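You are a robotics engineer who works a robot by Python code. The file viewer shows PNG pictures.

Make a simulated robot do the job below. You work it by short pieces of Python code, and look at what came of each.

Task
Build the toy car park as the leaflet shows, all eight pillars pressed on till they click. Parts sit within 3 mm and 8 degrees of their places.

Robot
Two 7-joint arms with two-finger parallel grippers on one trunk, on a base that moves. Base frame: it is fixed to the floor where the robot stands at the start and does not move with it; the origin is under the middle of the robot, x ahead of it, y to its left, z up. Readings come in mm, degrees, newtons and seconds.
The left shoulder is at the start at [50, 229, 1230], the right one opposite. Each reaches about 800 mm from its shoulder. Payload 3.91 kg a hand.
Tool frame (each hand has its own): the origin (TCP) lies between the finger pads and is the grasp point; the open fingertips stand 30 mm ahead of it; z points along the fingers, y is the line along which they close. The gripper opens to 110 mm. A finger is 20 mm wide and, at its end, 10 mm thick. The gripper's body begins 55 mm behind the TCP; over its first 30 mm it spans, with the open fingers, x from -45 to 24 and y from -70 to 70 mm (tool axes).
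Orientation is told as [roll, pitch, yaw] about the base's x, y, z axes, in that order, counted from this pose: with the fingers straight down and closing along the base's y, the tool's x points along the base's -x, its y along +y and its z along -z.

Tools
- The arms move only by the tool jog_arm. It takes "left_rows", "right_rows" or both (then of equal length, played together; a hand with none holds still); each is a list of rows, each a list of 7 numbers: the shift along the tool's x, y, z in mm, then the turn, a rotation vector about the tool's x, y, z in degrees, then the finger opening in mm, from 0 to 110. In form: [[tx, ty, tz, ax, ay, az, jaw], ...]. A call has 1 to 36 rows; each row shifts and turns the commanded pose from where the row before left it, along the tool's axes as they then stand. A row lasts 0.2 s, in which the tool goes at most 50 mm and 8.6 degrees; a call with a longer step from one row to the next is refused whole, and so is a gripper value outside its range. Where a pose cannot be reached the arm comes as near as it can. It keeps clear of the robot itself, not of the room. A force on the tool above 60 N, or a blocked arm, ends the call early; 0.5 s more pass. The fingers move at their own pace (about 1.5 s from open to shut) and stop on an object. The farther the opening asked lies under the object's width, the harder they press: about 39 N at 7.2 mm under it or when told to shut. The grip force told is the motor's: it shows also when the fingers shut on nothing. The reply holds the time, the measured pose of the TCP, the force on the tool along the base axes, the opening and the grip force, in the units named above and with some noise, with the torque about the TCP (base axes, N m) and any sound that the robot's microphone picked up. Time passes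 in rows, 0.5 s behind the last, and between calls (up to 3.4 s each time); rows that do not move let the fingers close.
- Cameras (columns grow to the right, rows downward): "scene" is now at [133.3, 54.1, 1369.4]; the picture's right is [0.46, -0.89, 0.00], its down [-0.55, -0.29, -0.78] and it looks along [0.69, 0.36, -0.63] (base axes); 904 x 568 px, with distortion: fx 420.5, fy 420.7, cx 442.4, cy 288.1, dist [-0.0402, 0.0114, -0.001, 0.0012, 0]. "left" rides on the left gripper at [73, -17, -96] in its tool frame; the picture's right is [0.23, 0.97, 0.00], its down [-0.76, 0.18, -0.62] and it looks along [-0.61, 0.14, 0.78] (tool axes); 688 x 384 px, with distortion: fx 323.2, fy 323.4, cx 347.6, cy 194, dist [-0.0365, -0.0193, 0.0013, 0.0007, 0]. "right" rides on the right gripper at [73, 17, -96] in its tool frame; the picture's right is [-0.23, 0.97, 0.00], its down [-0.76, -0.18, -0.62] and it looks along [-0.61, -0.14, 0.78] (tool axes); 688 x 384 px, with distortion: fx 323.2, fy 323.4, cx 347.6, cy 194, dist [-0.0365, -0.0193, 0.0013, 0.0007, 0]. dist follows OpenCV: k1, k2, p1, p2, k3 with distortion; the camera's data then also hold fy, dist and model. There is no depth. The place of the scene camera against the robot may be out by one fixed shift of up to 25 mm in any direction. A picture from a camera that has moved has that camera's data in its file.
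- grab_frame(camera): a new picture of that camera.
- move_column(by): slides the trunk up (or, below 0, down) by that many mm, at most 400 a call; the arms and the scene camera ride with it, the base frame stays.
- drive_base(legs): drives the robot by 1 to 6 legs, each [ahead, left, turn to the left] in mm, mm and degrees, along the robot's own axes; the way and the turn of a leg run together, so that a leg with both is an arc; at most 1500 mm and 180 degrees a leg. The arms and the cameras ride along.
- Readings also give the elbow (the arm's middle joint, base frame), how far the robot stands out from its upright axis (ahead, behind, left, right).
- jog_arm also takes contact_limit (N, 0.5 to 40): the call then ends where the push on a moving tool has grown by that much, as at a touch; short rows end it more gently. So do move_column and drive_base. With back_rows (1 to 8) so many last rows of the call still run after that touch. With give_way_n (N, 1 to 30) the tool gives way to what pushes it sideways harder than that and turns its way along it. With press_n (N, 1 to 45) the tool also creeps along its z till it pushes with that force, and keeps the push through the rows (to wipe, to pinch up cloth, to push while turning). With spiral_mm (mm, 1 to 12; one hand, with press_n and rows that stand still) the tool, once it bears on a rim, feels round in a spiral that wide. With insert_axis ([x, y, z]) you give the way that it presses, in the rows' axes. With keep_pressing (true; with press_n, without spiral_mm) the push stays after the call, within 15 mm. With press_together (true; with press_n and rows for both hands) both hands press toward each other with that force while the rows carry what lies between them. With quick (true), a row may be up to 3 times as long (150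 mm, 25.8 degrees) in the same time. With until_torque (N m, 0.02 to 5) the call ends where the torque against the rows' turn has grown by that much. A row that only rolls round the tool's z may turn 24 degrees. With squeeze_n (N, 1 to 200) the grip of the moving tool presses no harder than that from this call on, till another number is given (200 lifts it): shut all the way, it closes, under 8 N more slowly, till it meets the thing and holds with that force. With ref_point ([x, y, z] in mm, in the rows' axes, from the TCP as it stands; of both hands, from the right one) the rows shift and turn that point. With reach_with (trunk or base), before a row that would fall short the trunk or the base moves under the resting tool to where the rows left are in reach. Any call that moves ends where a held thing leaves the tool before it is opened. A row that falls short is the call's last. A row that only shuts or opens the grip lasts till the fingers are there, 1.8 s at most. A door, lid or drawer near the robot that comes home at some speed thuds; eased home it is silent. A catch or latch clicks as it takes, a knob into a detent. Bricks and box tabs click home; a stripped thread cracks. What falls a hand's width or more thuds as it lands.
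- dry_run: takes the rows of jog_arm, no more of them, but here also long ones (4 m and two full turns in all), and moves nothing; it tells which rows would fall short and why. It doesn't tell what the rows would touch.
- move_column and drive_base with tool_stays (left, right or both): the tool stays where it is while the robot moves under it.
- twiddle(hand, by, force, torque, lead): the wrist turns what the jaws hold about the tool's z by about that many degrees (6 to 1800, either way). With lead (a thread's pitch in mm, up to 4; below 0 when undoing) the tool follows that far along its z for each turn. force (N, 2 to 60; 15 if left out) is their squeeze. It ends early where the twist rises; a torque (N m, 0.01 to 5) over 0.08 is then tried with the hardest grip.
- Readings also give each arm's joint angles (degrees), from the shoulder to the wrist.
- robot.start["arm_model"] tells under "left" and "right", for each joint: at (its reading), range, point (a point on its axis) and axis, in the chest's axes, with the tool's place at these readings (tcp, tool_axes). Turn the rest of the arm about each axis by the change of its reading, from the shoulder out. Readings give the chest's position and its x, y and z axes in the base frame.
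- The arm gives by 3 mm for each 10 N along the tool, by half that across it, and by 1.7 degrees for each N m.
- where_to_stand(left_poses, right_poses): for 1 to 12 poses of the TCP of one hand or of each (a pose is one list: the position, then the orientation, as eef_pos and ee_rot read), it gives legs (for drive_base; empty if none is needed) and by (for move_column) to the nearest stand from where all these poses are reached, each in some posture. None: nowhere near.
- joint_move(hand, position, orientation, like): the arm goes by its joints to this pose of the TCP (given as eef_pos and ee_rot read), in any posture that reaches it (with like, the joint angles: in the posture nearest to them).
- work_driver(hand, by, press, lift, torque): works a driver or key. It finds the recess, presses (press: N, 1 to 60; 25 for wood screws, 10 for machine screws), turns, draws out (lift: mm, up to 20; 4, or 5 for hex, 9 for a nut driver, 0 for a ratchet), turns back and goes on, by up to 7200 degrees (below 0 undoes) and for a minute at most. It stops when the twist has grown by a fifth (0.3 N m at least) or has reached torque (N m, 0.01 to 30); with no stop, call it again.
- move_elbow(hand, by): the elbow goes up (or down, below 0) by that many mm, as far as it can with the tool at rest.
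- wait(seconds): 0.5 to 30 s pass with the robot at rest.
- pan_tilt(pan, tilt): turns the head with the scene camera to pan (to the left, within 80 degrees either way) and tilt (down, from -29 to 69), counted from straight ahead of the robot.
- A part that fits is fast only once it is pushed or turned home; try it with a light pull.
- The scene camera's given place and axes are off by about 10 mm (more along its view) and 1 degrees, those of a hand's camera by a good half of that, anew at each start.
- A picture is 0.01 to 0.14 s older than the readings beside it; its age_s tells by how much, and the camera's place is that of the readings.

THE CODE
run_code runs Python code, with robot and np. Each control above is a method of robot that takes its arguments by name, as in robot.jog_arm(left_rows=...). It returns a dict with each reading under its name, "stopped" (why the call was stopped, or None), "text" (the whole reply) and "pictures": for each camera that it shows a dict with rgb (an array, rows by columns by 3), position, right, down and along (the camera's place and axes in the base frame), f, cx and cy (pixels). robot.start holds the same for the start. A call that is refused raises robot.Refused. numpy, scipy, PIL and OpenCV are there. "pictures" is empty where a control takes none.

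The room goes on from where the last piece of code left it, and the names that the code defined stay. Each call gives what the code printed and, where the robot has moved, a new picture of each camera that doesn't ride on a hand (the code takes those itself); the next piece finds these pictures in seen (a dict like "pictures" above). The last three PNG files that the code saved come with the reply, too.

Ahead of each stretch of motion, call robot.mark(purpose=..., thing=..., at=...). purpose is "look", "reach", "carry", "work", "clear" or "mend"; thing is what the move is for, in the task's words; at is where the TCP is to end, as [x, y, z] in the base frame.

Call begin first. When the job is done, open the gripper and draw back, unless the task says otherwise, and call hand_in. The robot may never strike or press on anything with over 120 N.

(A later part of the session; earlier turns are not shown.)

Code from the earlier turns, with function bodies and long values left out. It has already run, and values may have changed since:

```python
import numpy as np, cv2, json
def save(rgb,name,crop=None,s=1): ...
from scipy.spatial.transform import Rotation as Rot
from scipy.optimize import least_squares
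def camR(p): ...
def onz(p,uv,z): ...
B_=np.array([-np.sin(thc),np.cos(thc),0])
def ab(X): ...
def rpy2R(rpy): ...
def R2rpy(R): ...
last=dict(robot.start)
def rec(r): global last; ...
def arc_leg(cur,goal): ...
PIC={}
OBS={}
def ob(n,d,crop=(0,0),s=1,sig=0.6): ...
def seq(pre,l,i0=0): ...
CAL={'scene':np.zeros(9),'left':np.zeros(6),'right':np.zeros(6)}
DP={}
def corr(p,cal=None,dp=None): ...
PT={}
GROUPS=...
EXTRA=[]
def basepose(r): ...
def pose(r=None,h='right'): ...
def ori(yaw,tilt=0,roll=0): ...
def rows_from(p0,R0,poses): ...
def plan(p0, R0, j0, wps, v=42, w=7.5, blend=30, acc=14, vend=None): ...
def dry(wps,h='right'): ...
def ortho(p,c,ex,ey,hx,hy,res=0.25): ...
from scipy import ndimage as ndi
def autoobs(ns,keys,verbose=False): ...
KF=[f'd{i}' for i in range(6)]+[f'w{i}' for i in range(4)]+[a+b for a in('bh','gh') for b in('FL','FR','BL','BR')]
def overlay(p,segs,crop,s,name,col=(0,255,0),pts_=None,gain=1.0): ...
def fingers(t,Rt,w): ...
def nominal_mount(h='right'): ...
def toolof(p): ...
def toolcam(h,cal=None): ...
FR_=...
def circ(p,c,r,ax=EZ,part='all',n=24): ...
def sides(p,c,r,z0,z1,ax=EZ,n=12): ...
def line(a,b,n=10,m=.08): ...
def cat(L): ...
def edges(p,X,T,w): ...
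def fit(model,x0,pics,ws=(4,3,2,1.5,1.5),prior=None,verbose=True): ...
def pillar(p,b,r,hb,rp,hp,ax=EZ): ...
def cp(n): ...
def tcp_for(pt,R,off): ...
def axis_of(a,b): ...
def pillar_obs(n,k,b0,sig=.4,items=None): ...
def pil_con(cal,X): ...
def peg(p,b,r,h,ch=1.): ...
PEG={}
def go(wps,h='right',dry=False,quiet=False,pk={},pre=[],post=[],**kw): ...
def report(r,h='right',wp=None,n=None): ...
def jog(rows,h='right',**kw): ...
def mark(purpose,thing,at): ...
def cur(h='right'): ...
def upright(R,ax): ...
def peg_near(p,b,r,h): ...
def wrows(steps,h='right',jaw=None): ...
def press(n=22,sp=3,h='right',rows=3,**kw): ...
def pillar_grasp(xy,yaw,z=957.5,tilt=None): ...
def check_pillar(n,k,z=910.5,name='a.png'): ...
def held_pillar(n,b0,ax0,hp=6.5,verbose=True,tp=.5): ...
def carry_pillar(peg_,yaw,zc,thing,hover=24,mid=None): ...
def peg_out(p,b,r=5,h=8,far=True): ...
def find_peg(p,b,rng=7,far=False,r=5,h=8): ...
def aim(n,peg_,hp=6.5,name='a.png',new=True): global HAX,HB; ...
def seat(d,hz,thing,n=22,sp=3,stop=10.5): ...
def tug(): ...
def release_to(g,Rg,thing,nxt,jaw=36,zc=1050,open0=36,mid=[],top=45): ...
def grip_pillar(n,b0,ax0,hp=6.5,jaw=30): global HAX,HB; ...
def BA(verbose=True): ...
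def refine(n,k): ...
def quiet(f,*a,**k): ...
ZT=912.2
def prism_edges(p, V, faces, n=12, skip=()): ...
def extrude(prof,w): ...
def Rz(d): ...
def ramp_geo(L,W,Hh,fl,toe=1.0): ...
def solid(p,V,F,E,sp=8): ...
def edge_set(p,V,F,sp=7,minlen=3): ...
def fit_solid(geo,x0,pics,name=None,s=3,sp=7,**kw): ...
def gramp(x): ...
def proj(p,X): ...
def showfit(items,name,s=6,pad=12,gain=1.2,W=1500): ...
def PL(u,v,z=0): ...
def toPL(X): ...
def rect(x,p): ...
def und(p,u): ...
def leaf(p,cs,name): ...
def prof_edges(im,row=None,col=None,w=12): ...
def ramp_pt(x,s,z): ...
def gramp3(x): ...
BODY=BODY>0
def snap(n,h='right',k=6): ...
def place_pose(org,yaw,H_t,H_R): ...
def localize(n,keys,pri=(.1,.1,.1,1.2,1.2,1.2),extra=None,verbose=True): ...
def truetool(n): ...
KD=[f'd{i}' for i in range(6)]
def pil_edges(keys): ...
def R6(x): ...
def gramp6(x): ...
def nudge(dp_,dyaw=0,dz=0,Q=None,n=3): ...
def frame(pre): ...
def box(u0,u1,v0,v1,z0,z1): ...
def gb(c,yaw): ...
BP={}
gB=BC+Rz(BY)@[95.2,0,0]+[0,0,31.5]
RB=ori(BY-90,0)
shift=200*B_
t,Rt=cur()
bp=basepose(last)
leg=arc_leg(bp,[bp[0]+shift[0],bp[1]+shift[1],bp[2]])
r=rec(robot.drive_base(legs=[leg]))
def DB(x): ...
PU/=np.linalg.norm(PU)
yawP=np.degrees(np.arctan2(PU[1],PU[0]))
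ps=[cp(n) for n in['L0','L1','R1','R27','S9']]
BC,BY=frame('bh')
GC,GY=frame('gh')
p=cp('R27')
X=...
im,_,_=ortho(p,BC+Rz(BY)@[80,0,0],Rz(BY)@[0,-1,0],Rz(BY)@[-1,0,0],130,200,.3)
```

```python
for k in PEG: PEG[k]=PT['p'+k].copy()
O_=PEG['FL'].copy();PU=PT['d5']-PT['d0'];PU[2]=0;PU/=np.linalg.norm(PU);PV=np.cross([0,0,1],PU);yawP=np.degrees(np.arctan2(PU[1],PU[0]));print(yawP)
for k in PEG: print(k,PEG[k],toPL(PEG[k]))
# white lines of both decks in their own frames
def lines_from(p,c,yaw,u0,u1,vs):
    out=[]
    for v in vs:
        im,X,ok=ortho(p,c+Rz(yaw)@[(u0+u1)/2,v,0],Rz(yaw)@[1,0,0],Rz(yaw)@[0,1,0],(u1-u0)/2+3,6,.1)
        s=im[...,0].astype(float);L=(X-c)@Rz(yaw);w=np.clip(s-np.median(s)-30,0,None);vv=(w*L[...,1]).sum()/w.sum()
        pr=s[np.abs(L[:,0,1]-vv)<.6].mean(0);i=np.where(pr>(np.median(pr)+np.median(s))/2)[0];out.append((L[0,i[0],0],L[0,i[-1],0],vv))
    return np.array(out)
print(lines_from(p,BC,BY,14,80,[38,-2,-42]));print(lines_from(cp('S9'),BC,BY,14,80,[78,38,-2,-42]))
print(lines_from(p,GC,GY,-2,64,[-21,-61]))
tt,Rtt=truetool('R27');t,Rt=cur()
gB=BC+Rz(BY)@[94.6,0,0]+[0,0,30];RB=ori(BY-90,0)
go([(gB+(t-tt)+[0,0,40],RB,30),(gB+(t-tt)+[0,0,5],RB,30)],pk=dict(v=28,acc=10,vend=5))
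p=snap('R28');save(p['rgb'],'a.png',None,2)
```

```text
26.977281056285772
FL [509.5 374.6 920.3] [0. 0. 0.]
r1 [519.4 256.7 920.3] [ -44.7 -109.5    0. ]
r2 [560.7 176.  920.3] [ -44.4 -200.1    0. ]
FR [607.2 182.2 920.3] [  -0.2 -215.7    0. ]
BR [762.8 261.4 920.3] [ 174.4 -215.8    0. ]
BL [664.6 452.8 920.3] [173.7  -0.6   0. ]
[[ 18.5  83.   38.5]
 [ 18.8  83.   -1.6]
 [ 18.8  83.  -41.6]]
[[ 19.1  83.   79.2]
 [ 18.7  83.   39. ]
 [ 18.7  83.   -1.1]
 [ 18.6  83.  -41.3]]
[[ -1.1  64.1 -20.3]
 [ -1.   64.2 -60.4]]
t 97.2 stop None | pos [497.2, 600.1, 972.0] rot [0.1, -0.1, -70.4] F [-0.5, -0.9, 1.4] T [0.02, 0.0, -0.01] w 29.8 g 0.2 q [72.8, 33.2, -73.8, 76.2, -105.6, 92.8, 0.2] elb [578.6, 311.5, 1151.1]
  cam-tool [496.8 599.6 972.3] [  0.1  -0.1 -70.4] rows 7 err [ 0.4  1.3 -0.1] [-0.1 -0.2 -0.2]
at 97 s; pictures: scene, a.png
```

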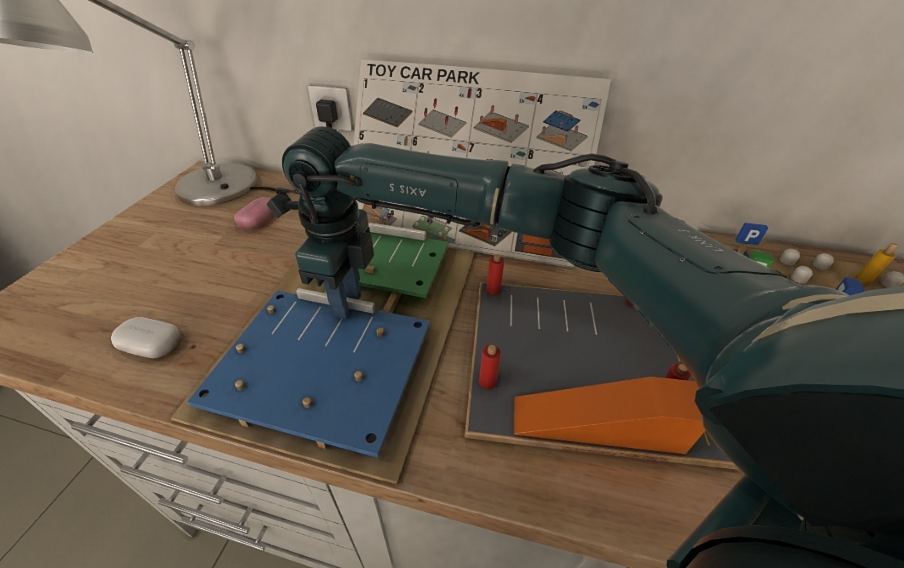

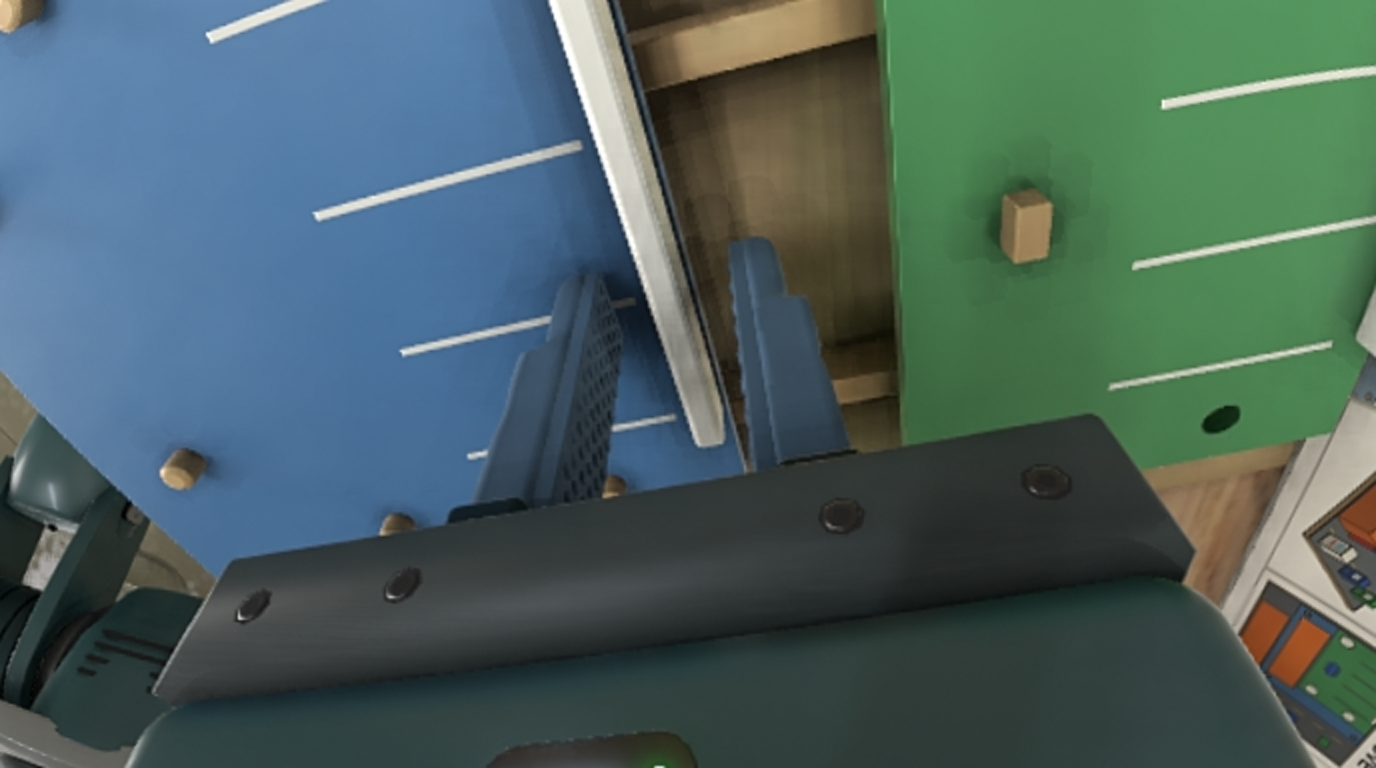

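```python
DECK={'blue':dict(lv=[-41.5,-1.5,38.6,78.7],lu=(18.7,84),rail=[90.5,98.5,-41,78.5,0,14.5],out=[-103,100,-121,119.5,-8,0],pegs=list(BP.values()),holes=[np.array([a*87.3,b*107.5,0]) for a in(-1,1) for b in(-1,1)]),
'green':dict(lv=[-60.4,-20.3,19.8,59.9],lu=(-1.1,64.2),rail=[70.5,78.5,-60,59.5,0,14.5],out=[-59.5,80,-100.3,99.7,-8,0],pegs=[],holes=[np.array([a*37.2,b*83.4,0]) for a in(-1,1) for b in(-1,1)])}
def deck_model(D,p,o,R,lines=True,rail=True,holes=True,pegs=True,out=True,ES=None):
    T=lambda x:o+np.array(x,float)@R.T;L=[]
    if lines:
        for v in D['lv']:
            for s in(-1.2,1.2): L.append(line(T([D['lu'][0],v+s,0]),T([D['lu'][1],v+s,0]),10))
            for u in D['lu']: L.append(line(T([u,v-1,0]),T([u,v+1,0]),3,.3))
    for key,on in(('rail',rail),('out',out)):
        if on:
            V,F=box(*D[key]);V=T(V)
            if key not in ES: ES[key]={e:n for e,n in edge_set(p,V,F,6).items()}
            L.append(solid(p,V,F,ES[key]))
    if holes: L+=[circ(p,T(h),5.75,R[:,2],'all',20) for h in D['holes']]
    if pegs: L+=[cat([circ(p,T(b),5,R[:,2],'near',16),circ(p,T(b)+R[:,2]*8.8,4.3,R[:,2],'far',16)]) for b in D['pegs']]
    return cat(L)
def fit_deck(D,o0,R0,pics,prior=(3,3,2,1,1,1),ws=(4,3,2,1.5,1.5),name=None,s=2,opts=None):
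    ES={id(p):{} for p in pics};RR=lambda x:R0@Rot.from_rotvec(np.radians(x[3:])).as_matrix()
    def m(x,p):
        far=p['cam']=='scene';return deck_model(D,p,o0+R0@x[:3],RR(x),ES=ES[id(p)],**{**dict(lines=not far),**(opts or {})})
    x=fit(m,np.zeros(6),pics,ws=ws,prior=prior)
    if name: showfit([(p,m(x,p)[0]) for p in pics],name,s=s,pad=6)
    return o0+R0@x[:3],RR(x)
def handpic(n):
    p=toolcam('right');p['rgb']=PIC[n]['rgb'];p['name']=n;p['mask']=BODY;return p
t,Rt=toolof(PIC['R28'])
Dt,DR=fit_deck(DECK['blue'],Rt.T@(BC-t-DP['R27'][3:]),Rt.T@Rz(BY),[handpic('R28')],prior=(3,3,2,.2,.2,.5),name='a.png')
print('rail foot in tool',Dt+DR@[94.5,0,0],'rot',np.degrees(Rot.from_matrix(DR@(ori(-90).T).T).as_rotvec()))
```

```text
[ 0.05 -0.26 -0.5  -0.47  0.14  0.25] +- [0.04 0.06 0.08 0.07 0.05 0.04] [('R28', 184, 535)]
rail foot in tool [-0.8 -0.8 35.8] rot [ 0.3 -0.3 -0.5]
at 97 s; pictures: a.png
```

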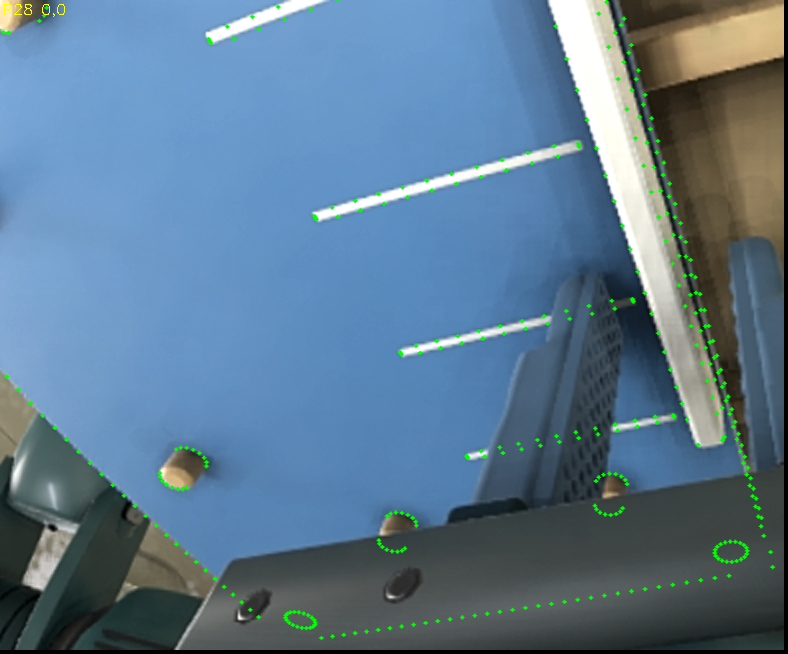

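```python
jog([[-.4,-.6,3.2,0,0,-.4,24],[0,0,1.8,0,0,0,18],[0,0,0,0,0,0,0]])
snap('R29');Dt,DR=fit_deck(DECK['blue'],Dt+[.4,.6,-5],DR,[handpic('R29')],prior=(2,2,2,.3,.3,.5))
print('rail foot in tool',Dt+DR@[94.5,0,0],'rot',np.degrees(Rot.from_matrix(DR@(ori(-90).T).T).as_rotvec()))
t,Rt=cur();mark('carry','blue deck',PL(181.8,-107.9,60+8+31))
go([(t+[0,0,30],Rt,0)],pk=dict(v=10,acc=4))
snap('R30');Dt,DR=fit_deck(DECK['blue'],Dt,DR,[handpic('R30')],prior=(2,2,4,1,3,1),ws=(8,6,4,3,2,1.5),name='a.png')
print('rail foot in tool',Dt+DR@[94.5,0,0],'rot',np.degrees(Rot.from_matrix(DR@(ori(-90).T).T).as_rotvec()))
```

```text
t 98.3 stop None | pos [496.7, 598.4, 970.1] rot [0.1, 0.2, -69.9] F [0.1, -0.9, 5.6] T [-0.01, 0.04, -0.01] w 7.7 g 38.8 q [72.6, 33.3, -73.8, 76.3, -105.6, 92.4, -0.4] elb [580.7, 310.1, 1150.9]
  cam-tool [496.7 598.3 970.5] [  0.1   0.1 -69.8]
[-0.51  0.57 -3.34 -0.22 -0.02 -0.34] +- [0.05 0.06 0.09 0.08 0.05 0.04] [('R29', 149, 535)]
rail foot in tool [-0.4 -0.7 34.1] rot [ 0.2 -0.6 -0.1]
t 99.9 stop None | pos [494.8, 597.2, 996.6] rot [0.3, 0.0, -69.7] F [-0.2, 0.1, -2.5] T [0.07, -0.24, 0.01] w 7.6 g 39.0 q [75.0, 33.6, -73.1, 77.6, -104.4, 95.4, 0.5] elb [580.8, 311.6, 1161.5]
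  cam-tool [495.4 596.7 996.4] [  0.3  -0.  -69.7] rows 5 err [-1.3 -1.6 -4.2] [-0.1 -0.3  0.1]
[ 0.14 -0.   -0.43 -0.01 -0.28  0.03] +- [0.05 0.06 0.09 0.08 0.05 0.04] [('R30', 156, 535)]
rail foot in tool [-0.3 -0.6 34. ] rot [-0.  -0.6 -0.2]
at 100 s; pictures: scene, a.png
```

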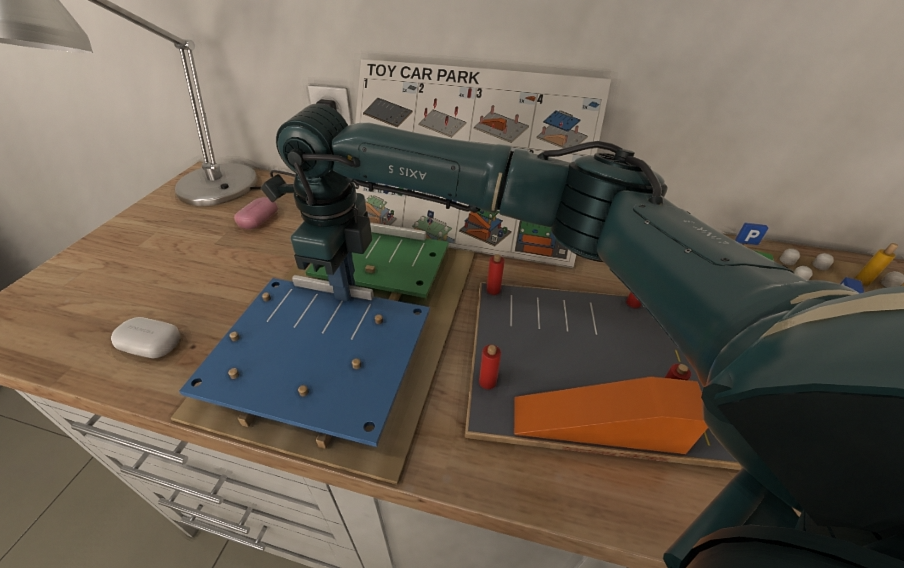

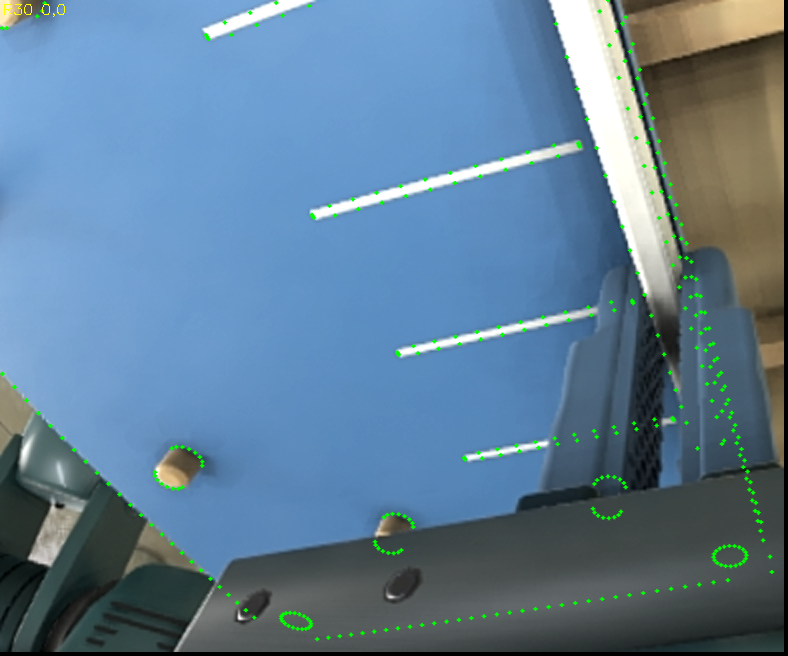

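```python
def fing2(w,z):
    return [[np.array([x,s*w/2,zz]) for x,zz in[(10,0),(10,z),(-10,z),(-10,0)]] for s in(-1,1)]
ims=[]
for n,w in[('R30',7.6),('R28',29.8),('R25',49.7),('R23',73.6)]:
    p=handpic(n);crop=(240,100,440,200) if w<60 else (230,90,450,190)
    im=overlay(p,fing2(w,30),(230,95,450,195),6,None,gain=1.5);ims.append(im)
save(np.vstack(ims[:2]),'a.png');save(np.vstack(ims[2:]),'b.png')
```

```text
at 100 s; pictures: a.png, b.png
```

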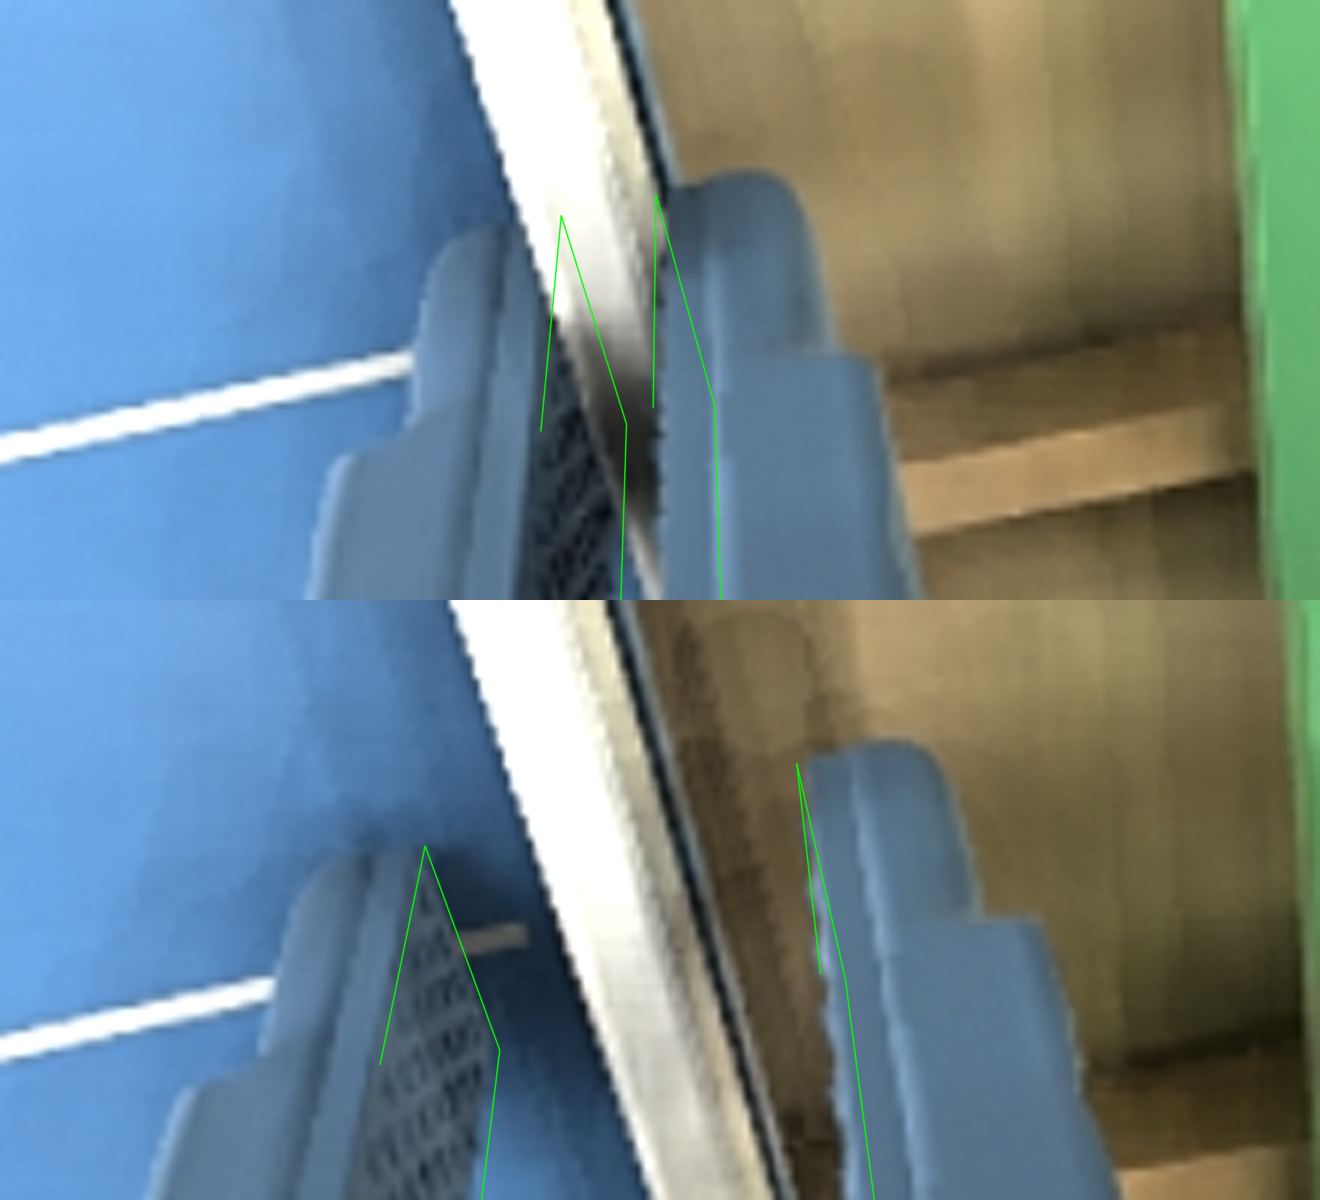

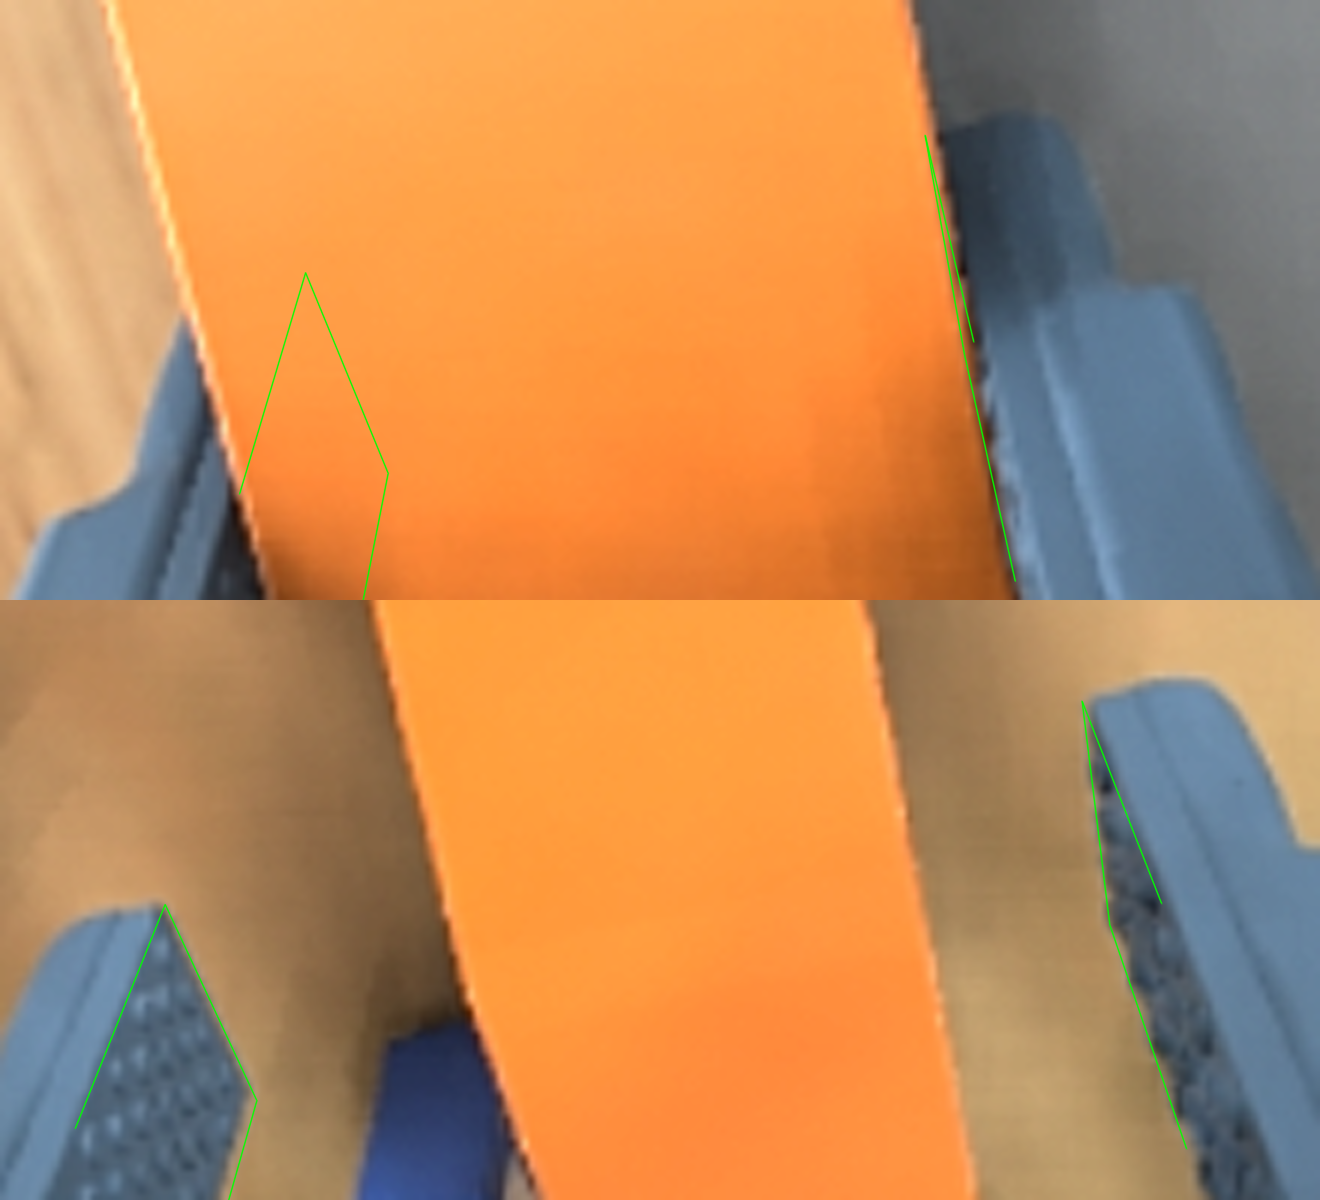

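```python
CAL_OLD={k:v.copy() for k,v in CAL.items()}
def tool2cam(x): q=toolcam('right');return camR(q).T@(np.array(x,float)-q['position'])
def cam2tool(xc,cal=None): q=toolcam('right',cal);return q['position']+camR(q)@xc
Pc_touch=tool2cam([-.4,-.7,34.1]);Dt_c=tool2cam(Dt);DR_c=camR(toolcam('right')).T@DR
seats=[]
for k,tp,rp,hb in [('pBR',[759.6,259.5,978.7],[-.1,-20.2,35.4],[16.4,-.5,55.9]),('pBL',[661.2,448.5,979.8],[-.1,-20.1,59.9],[14.55,-.4,57.6]),('pFL',[507.9,370.8,980.4],[-.1,-20.1,64.8],[16.2,-.4,58.5]),('pFR',[604.3,181.3,980.6],[0,-20.3,42.2],[16.2,-.5,58.5])]:
    seats.append((k,np.array(tp),rpy2R(rp),tool2cam(hb)))
FR2=[((x,y+np.sign(y)*.8,z),u) for (x,y,z),u in FR_]
def fing_con(cal,X):
    e=proj(toolcam('right',cal),[a for a,b in FR2])-np.array([b for a,b in FR2]);m=e.mean(0)
    return np.concatenate([(e-m).ravel()/1.2,m/np.array([.5,2.])])
EXTRA[:]=[fing_con,pil_con,lambda cal,X:np.array([(cam2tool(Pc_touch,cal)[2]-30.2)/.8]),lambda cal,X:np.concatenate([(tp+Rp_@cam2tool(pc,cal)-X[k])/1.1 for k,tp,Rp_,pc in seats])]
localize('R28',['ghBR'],verbose=False)
SD=BA()
print('touch',cam2tool(Pc_touch),'finger res',proj(toolcam('right'),[a for a,b in FR2])-np.array([b for a,b in FR2]))
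def update_map():
    global O_,PU,PV,yawP,BC,BY,GC,GY,ZT
    for k in PEG: PEG[k]=PT['p'+k].copy()
    O_=PEG['FL'].copy();PU=PT['d5']-PT['d0'];PU[2]=0;PU/=np.linalg.norm(PU);PV=np.cross([0,0,1],PU);yawP=np.degrees(np.arctan2(PU[1],PU[0]));print(yawP)
    for k in PEG: print(k,PEG[k],toPL(PEG[k]))
    BC,BY=frame('bh');GC,GY=frame('gh');ZT=PT['R1b'][2];print('tray',ZT,'pillar h',PT['R1t'][2]-ZT)
update_map()
```

```text
scene [-0.14  0.14 -0.48  2.08  0.44 -5.54  2.64 -0.9   4.16] +- [0.08 0.07 0.06 1.08 4.64 4.07 1.04 0.99 6.11]
left [ 0.28  0.07  0.21  5.03 -3.45  0.65] +- [0.12 0.11 0.09 1.08 1.3  1.03]
right [ -0.22   0.66   0.56   3.66   3.63 -13.49] +- [0.08 0.06 0.06 0.28 0.6  0.46]
L0 21 rms 0.31 dp [ 0.03  0.03 -0.05 -0.23  0.06 -0.12] []
L1 22 rms 0.67 dp [-0.   -0.03  0.05 -0.13  0.17 -0.03] [('bpq2', 1.8), ('bpyFR', 2.3)]
R0 3 rms 0.11 dp [ 0.01 -0.01 -0.   -0.07  0.02  0.11] []
R1 25 rms 0.55 dp [-0.03 -0.05  0.09 -0.45  0.57  0.8 ] [('Y4', 1.7)]
R12 2 rms 0.09 dp [-0.01  0.   -0.02 -0.18 -0.95  0.24] []
R14 5 rms 0.12 dp [ 0.01 -0.02  0.01  0.24  0.73 -0.12] []
R15 4 rms 0.22 dp [ 0.01 -0.02 -0.    0.16  0.12 -0.02] []
R17 5 rms 0.24 dp [ 0.06  0.02 -0.02 -0.64  0.27  0.54] []
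R18 2 rms 0.08 dp [-0.02 -0.01 -0.    0.19 -0.29  0.26] []
R2 15 rms 0.31 dp [-0.   -0.01  0.06 -0.51  0.65  0.56] []
R22 6 rms 0.27 dp [ 0.08  0.01 -0.04  0.29 -1.54  0.18] []
R25 4 rms 0.08 dp [ 0.    0.03 -0.03 -0.7  -0.28 -0.39] []
R26 2 rms 0.07 dp [-0.04  0.05 -0.08 -1.03 -1.72 -0.55] []
R27 4 rms 0.11 dp [ 0.08 -0.04 -0.02  0.26  1.15 -0.74] []
R3 17 rms 0.43 dp [-0.06  0.02  0.04 -0.34  0.73 -0.09] []
R4 17 rms 0.51 dp [ 0.03  0.01  0.03 -0.13  0.42 -0.31] [('Y4', 1.5)]
R5 10 rms 0.55 dp [ 0.08  0.04 -0.01  0.24  0.72 -0.97] []
R6 4 rms 0.11 dp [-0.03 -0.02  0.    0.71 -0.61  0.29] []
R8 2 rms 0.14 dp [ 0.01  0.01 -0.01  0.02  0.05 -0.35] []
S0 23 rms 0.22 dp [ 0.09  0.02  0.11  0.31  2.36 -0.56] []
S1 14 rms 0.20 dp [-0.12 -0.07 -0.08  1.29 -2.   -0.45] []
S2 25 rms 0.44 dp [ 0.12 -0.07  0.14  0.63  3.97 -0.38] []
S3 12 rms 0.15 dp [-0.02 -0.05  0.06  0.42 -0.11  0.48] []
S4 18 rms 0.16 dp [ 0.   -0.01  0.04  1.13 -0.37  0.19] []
S6 14 rms 0.24 dp [ 0.02  0.01 -0.04  0.15 -1.65  1.01] []
S7 6 rms 0.14 dp [-0.06  0.   -0.07 -0.37 -0.95 -0.1 ] []
S8 6 rms 0.15 dp [-0.07  0.02 -0.07  0.05 -0.77 -0.3 ] []
S9 15 rms 0.34 dp [ 0.02 -0.   -0.09  0.04  0.06  0.14] []
touch [ 0.2 -0.5 31.2] finger res [[ 0.6 -1.6]
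 [ 0.9 -0.9]
 [-0.6 -2. ]
 [-0.5 -2.9]]
26.948831647875508
FL [508.8 374.  923.1] [0. 0. 0.]
r1 [518.6 256.4 923.1] [ -44.5 -109.3    0. ]
r2 [559.8 175.8 923.1] [ -44.3 -199.8    0. ]
FR [606.4 182.  923.1] [   0.  -215.3    0. ]
BR [761.7 260.9 923.1] [ 174.2 -215.4    0. ]
BL [663.8 452.1 923.1] [173.6  -0.7   0. ]
bh [407.6 568.  939.5] 19.818511012910836 174.33632353133697 214.63641409850416
gh [603.9 637.8 939.5] 19.946066287311048 74.22578467902989 166.40107013020634
tray 915.4357935351779 pillar h 60.41208972703896
at 100 s; pictures: none, as the robot has not moved
```

```python
Dt,DR=fit_deck(DECK['blue'],cam2tool(Dt_c),camR(toolcam('right'))@DR_c,[handpic('R30')],prior=(2,2,2,1,1,1),ws=(2,1.5))
print('rail foot in tool',Dt+DR@[94.5,0,0],'rot',np.degrees(Rot.from_matrix(DR@(ori(-90).T).T).as_rotvec()))
for k in ('FL','FR','BL','BR'): PT['q_'+k]=PEG[k]
PC,PY=frame('q_');PY=(PY+yawP)/2;print(PY)
PH=60.2
gp,Rp=place_pose(PC+[0,0,PH+8],PY,Dt,DR);print(gp,R2rpy(Rp))
t,Rt=cur();zc=gp[2]+32
w=[(np.array([t[0],t[1],zc]),Rt,0),(np.array([gp[0],gp[1],zc]),Rp,0),(gp+[0,0,15],Rp,0)]
go(w,dry=True,pk=dict(v=32,acc=7,blend=22,vend=4))
mark('carry','blue deck',gp)
go(w,pk=dict(v=32,acc=7,blend=22,vend=4))
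p=snap('R31');save(p['rgb'],'a.png',None,2);S10=snap('S10','scene',8);save(S10['rgb'],'b.png',(440,220,760,480),4)
```

```text
[ 0.02  0.02  0.02  0.02  0.   -0.02] +- [0.05 0.06 0.09 0.08 0.05 0.04] [('R30', 153, 535)]
rail foot in tool [ 0.2 -0.4 31.1] rot [-0.  -0.5 -0.1]
q_ [635.2 317.3 923.1] 26.95073087181759 173.89795817604468 215.04763376703244
26.94978125984655
[ 720.   359.8 1022.4] [ -0.    0.5 -63.1]
19 every row is in reach
t 104.0 stop None | pos [718.8, 360.7, 1037.1] rot [-0.2, 0.3, -63.4] F [0.3, 0.4, -2.8] T [0.13, -0.25, 0.05] w 7.6 g 38.9 q [68.1, 82.2, -65.5, 93.8, -92.3, 92.9, -36.6] elb [649.3, 69.3, 1212.7]
  cam-tool [ 719.2  359.9 1036.9] [ -0.2   0.3 -63.3] rows 19 err [-0.9  0.1 -0.5] [-0.3  0.1 -0.2]
at 104 s; pictures: scene, a.png, b.png
```

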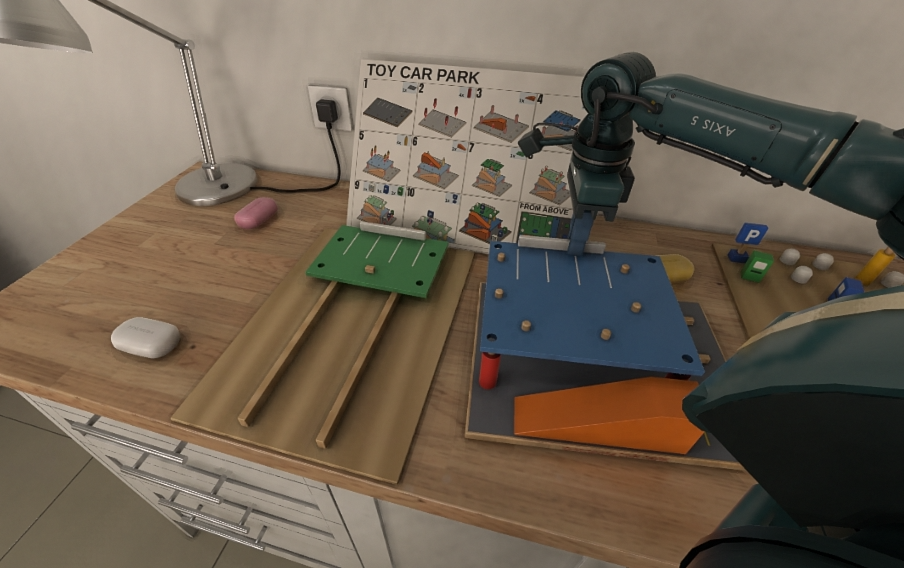

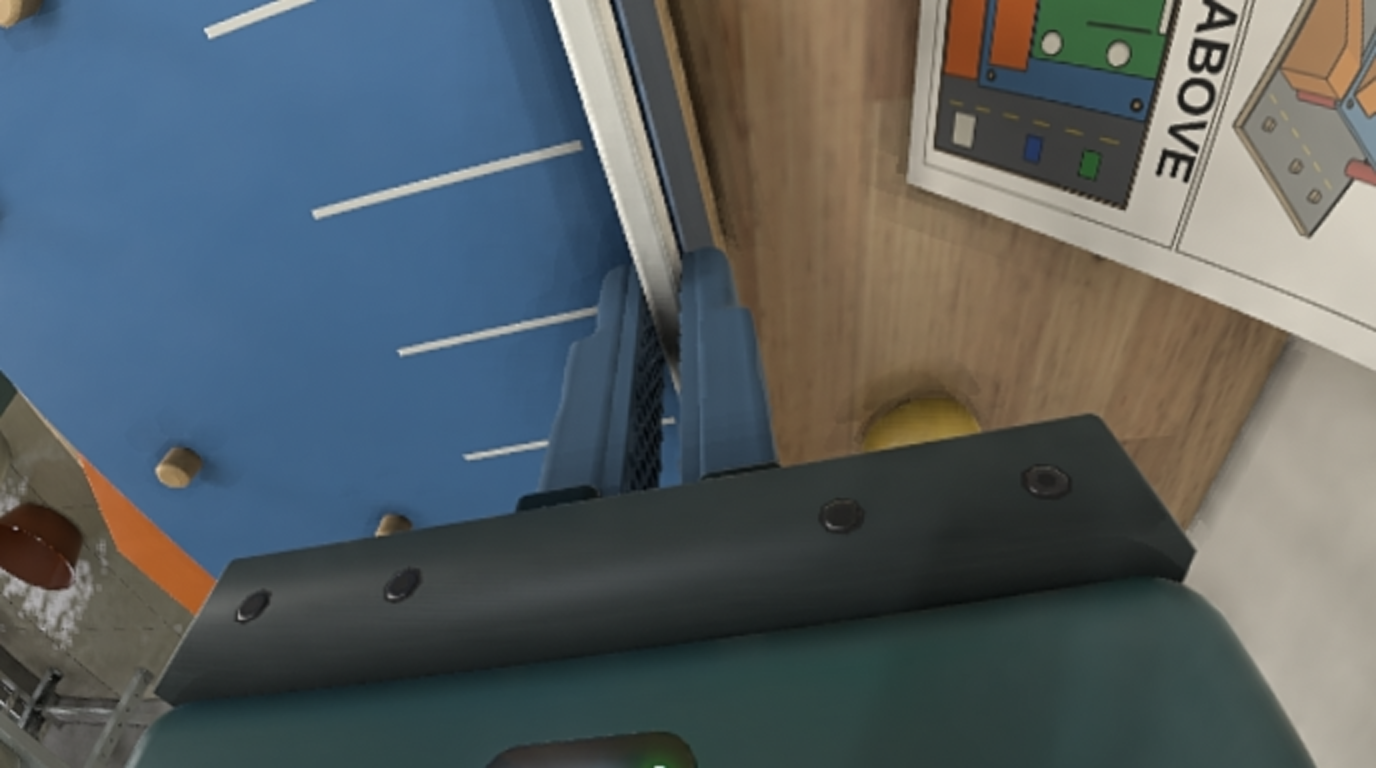

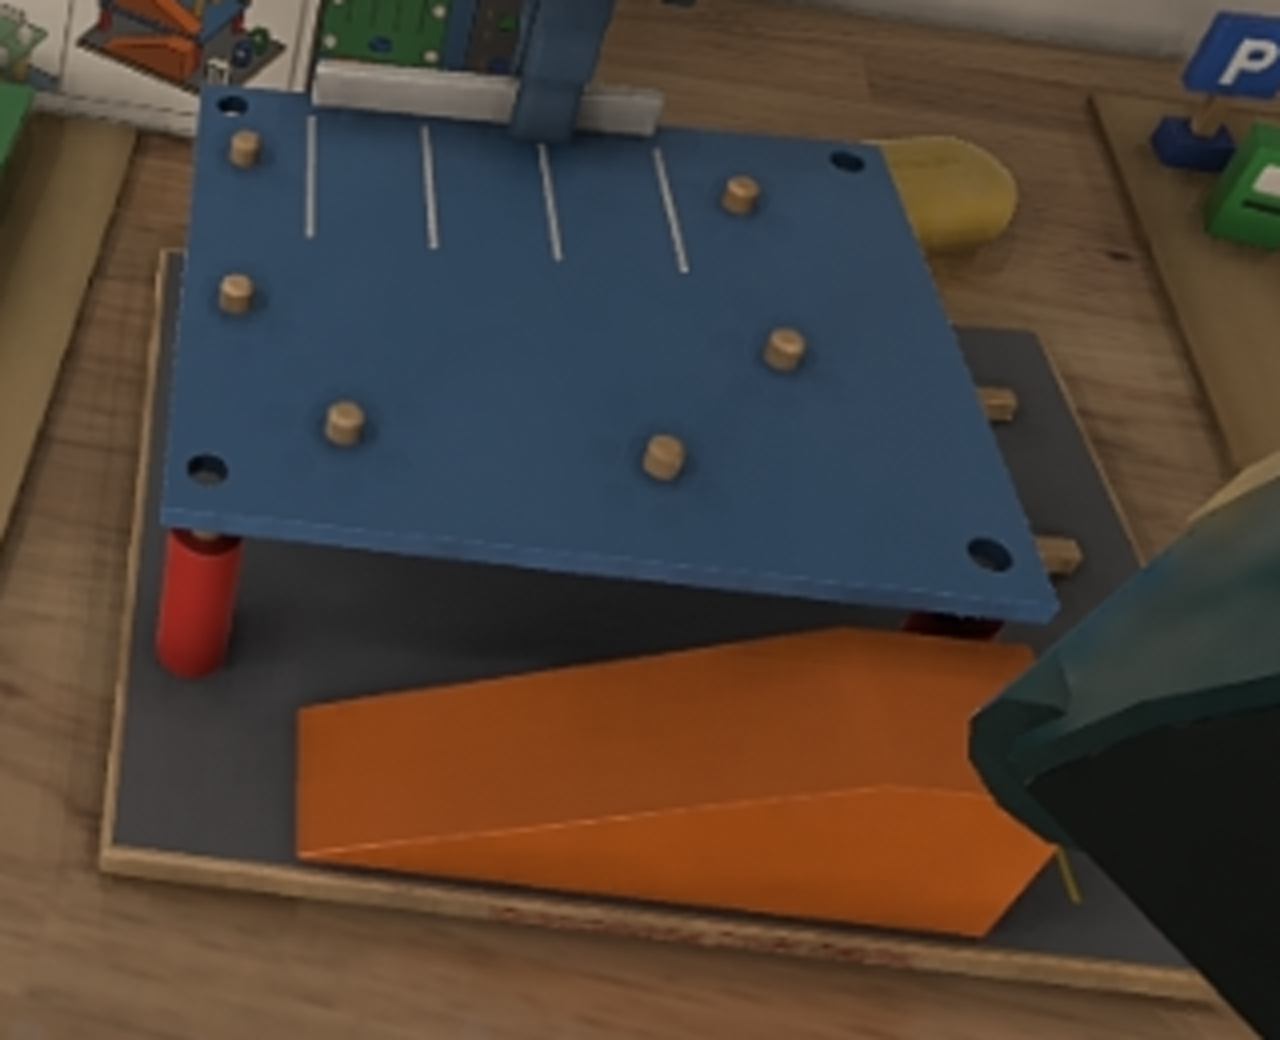

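```python
def rect(x,p,which=range(4)): 
    c=[PL(x[0],x[2]),PL(x[0],x[3]),PL(x[1],x[3]),PL(x[1],x[2])];return cat([line(c[i],c[(i+1)%4],60) for i in which])
# inner (grey/wood) border of the plate, from colour profiles
def border(n,a,b,nrm):
    p=cp(n);c=(a+b)/2;e=(b-a)/np.linalg.norm(b-a);im,X,ok=ortho(p,c,nrm,e,8,np.linalg.norm(b-a)/2,.1)
    pr=im.astype(float).mean(0);s=pr[:,0]-pr[:,2];g=ndi.gaussian_filter1d(s,4,order=1);i=g.argmax();return toPL(X[0,i])
for n,v0,v1 in[('R8',-150,-60),('R8',-310,-250),('R14',-90,-25),('R3',-300,-170),('R2',-200,-110),('R31',-75,-25)]:
    print(n,border(n,PL(189,v0),PL(189,v1),PU))
localize('S9',KD+KF[14:],pri=(.15,.15,.15,3,3,3),extra=lambda p:cat([pillar(p,PEG[k],11,PH,4.8,6.5) for k in('FL','BL')]))
for k in('FL','BL','FR'):
    x=fit(lambda x,p:pillar(p,np.array([*x,PEG[k][2]]),11,PH,4.8,6.5),PEG[k][:2],[cp('S9')],ws=(2,1.5),verbose=False);print(k,toPL([*x,923.1]),toPL(PEG[k]))
def register(n,ref,boxes):
    # dp of picture n from patches of a picture taken from the same place
    a=cv2.cvtColor(PIC[ref]['rgb'],cv2.COLOR_RGB2GRAY).astype(np.float32);b=cv2.cvtColor(PIC[n]['rgb'],cv2.COLOR_RGB2GRAY).astype(np.float32);X=[];u=[]
    for (x,y,z) in boxes:
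        h=14;Wm=np.eye(2,3,dtype=np.float32);Wm[:,2]=6
        try: cc,Wm=cv2.findTransformECC(a[y-h:y+h,x-h:x+h],b[y-h-6:y+h+6,x-h-6:x+h+6],Wm,cv2.MOTION_TRANSLATION,(3,100,1e-5),None,3)
        except cv2.error: continue
        if cc>.9: X.append(onz(cp(ref),(x,y),z));u.append([x+Wm[0,2]-6,y+Wm[1,2]-6]);print((x,y),Wm[:,2]-6,end=';')
    X=np.array(X);u=np.array(u)
    q=dict(PIC[ref]);f=lambda d:np.concatenate([((proj(corr(q,dp=DP[ref]+d),X)-u)/.1).ravel(),d/np.array([.15,.15,.15,1,1,1])])
    s=least_squares(f,np.zeros(6));print(s.x,np.abs(s.fun[:-6]).max()*.1)
    for k in('position','right','down','along'): PIC[n][k]=PIC[ref][k]
    DP[n]=DP[ref]+s.x
register('S10','S9',[(469,435,923),(489,381,930),(519,431,925),(683,447,925),(426,292,939),(758,265,940),(752,233,980),(146,338,930),(215,185,930),(397,478,915),(805,270,930),(380,74,1160)])
Dt,DR=fit_deck(DECK['blue'],Dt,DR,[handpic('R31')],prior=(2,2,2,1,1,1),ws=(3,2,1.5))
t,Rt=truetool('R31');o1,R1_=t+Rt@Dt,Rt@DR
def deck_report(D,o,R,tag):
    print(tag,'centre',toPL(o),'rot',np.round(np.degrees(Rot.from_matrix(Rz(-yawP)@R).as_rotvec()),2).tolist(),'holes',[toPL(o+R@h).round(1).tolist() for h in D['holes']])
deck_report(DECK['blue'],o1,R1_,'hand')
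o2,R2_=fit_deck(DECK['blue'],o1,R1_,[cp('S10')],prior=(3,3,.7,.2,.2,1),ws=(3,2,1.5),name='a.png',s=5);deck_report(DECK['blue'],o2,R2_,'scene')
print('target',toPL(PC))
```

```text
R8 [ 187.8 -150.     0. ]
R8 [ 188. -310.    0.]
R14 [187.5 -90.    0. ]
R3 [ 187.7 -300.     0. ]
R2 [ 187.2 -200.     0. ]
R31 [187.2 -75.    0. ]
S9 ['d3', 'd4', 'd5', 'ghFR', 'ghBR'] dp [ 0.07 -0.   -0.08 -0.92 -0.64  0.72] +- [0.07 0.09 0.05 0.65 0.74 0.86] res 0.34680381488311696
FL [-0.1 -0.   0. ] [0. 0. 0.]
BL [176.   -0.2   0. ] [173.6  -0.7   0. ]
FR [  -0.7 -215.3    0. ] [   0.  -215.3    0. ]
(469, 435) [0.2 0.3];(489, 381) [0.7 0.2];(519, 431) [0.1 0.2];(683, 447) [0.2 0.2];(426, 292) [-0.1 -0. ];(146, 338) [-0.2  0. ];(215, 185) [-0.1 -0.1];(397, 478) [0.4 0.3];[-0.1 -0.  -0.  -0.   0.9  0.1] 0.45403975728811474
[ 0.07  0.   -0.27 -0.03 -0.19  0.02] +- [0.05 0.06 0.09 0.08 0.05 0.04] [('R31', 153, 535)]
hand centre [  86.2 -107.2   82.7] rot [-0.27, 0.01, -0.16] holes [[-1.4, -214.5, 83.3], [-0.8, 0.5, 82.2], [173.2, -215.0, 83.2], [173.8, 0.0, 82.2]]
[-0.08  1.19  2.32  0.43 -0.11 -0.39] +- [0.17 0.06 0.16 0.05 0.05 0.04] [('S10', 401, 470)]
scene centre [  86.1 -106.    85.1] rot [0.16, -0.11, -0.55] holes [[-2.2, -212.7, 84.6], [-0.1, 2.3, 85.2], [172.4, -214.4, 84.9], [174.5, 0.6, 85.5]]
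target [  87.  -107.9    0. ]
at 104 s; pictures: a.png
```

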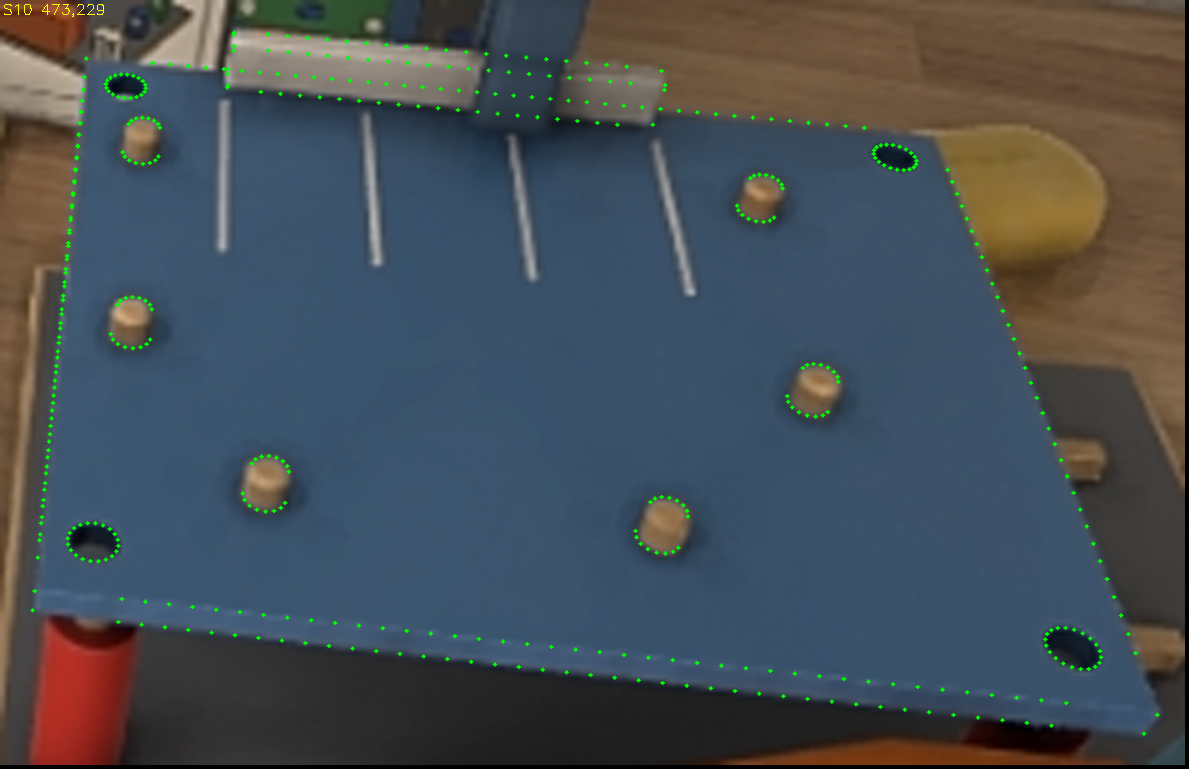

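```python
mark('work','blue deck',gp)
nudge(PU*.4-PV*.7,.3,6,Q=Rz(.3)@Rot.from_rotvec(np.radians(.15)*PU).as_matrix())
r=press(12,3)
p=snap('R32');S11=snap('S11','scene',8);save(S11['rgb'],'b.png',(440,220,760,480),4)
Dt2,DR2=fit_deck(DECK['blue'],Dt,DR,[handpic('R32')],prior=(2,2,2,1,1,1),ws=(3,2,1.5))
t,Rt=truetool('R32');deck_report(DECK['blue'],t+Rt@Dt2,Rt@DR2,'hand')
```

```text
t 105.0 stop None | pos [722.1, 360.8, 1030.5] rot [-0.5, 0.8, -62.9] F [-0.3, -0.2, -2.3] T [0.14, -0.21, 0.01] w 7.6 g 39.0 q [67.4, 82.3, -65.8, 93.3, -92.1, 91.6, -37.6] elb [649.3, 69.3, 1212.7]
  cam-tool [ 722.1  361.1 1030.7] [ -0.5   0.8 -62.8]
t 122.3 stop None | pos [720.8, 357.1, 1021.6] rot [-1.0, 0.1, -65.0] F [-0.4, -0.6, 4.1] T [0.22, -0.22, 0.61] w 7.7 g 39.3 q [64.1, 82.5, -63.8, 93.5, -92.3, 91.1, -35.7] elb [650.7, 65.8, 1207.8]
  cam-tool [ 721.   356.7 1021.6] [ -0.9   0.1 -64.9]
   ['the right tool went since the first touch: [-0.6, -4.5, 0.0]']
[ 0.12 -1.32 -0.07  0.01 -0.28  0.89] +- [0.05 0.06 0.09 0.08 0.05 0.04] [('R32', 150, 535)]
hand centre [  86.2 -109.7   68.7] rot [-0.43, 0.46, -0.84] holes [[-2.7, -215.9, 70.2], [0.4, -0.9, 68.5], [171.9, -218.5, 68.8], [175.0, -3.5, 67.2]]
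at 122 s; pictures: scene, b.png
```

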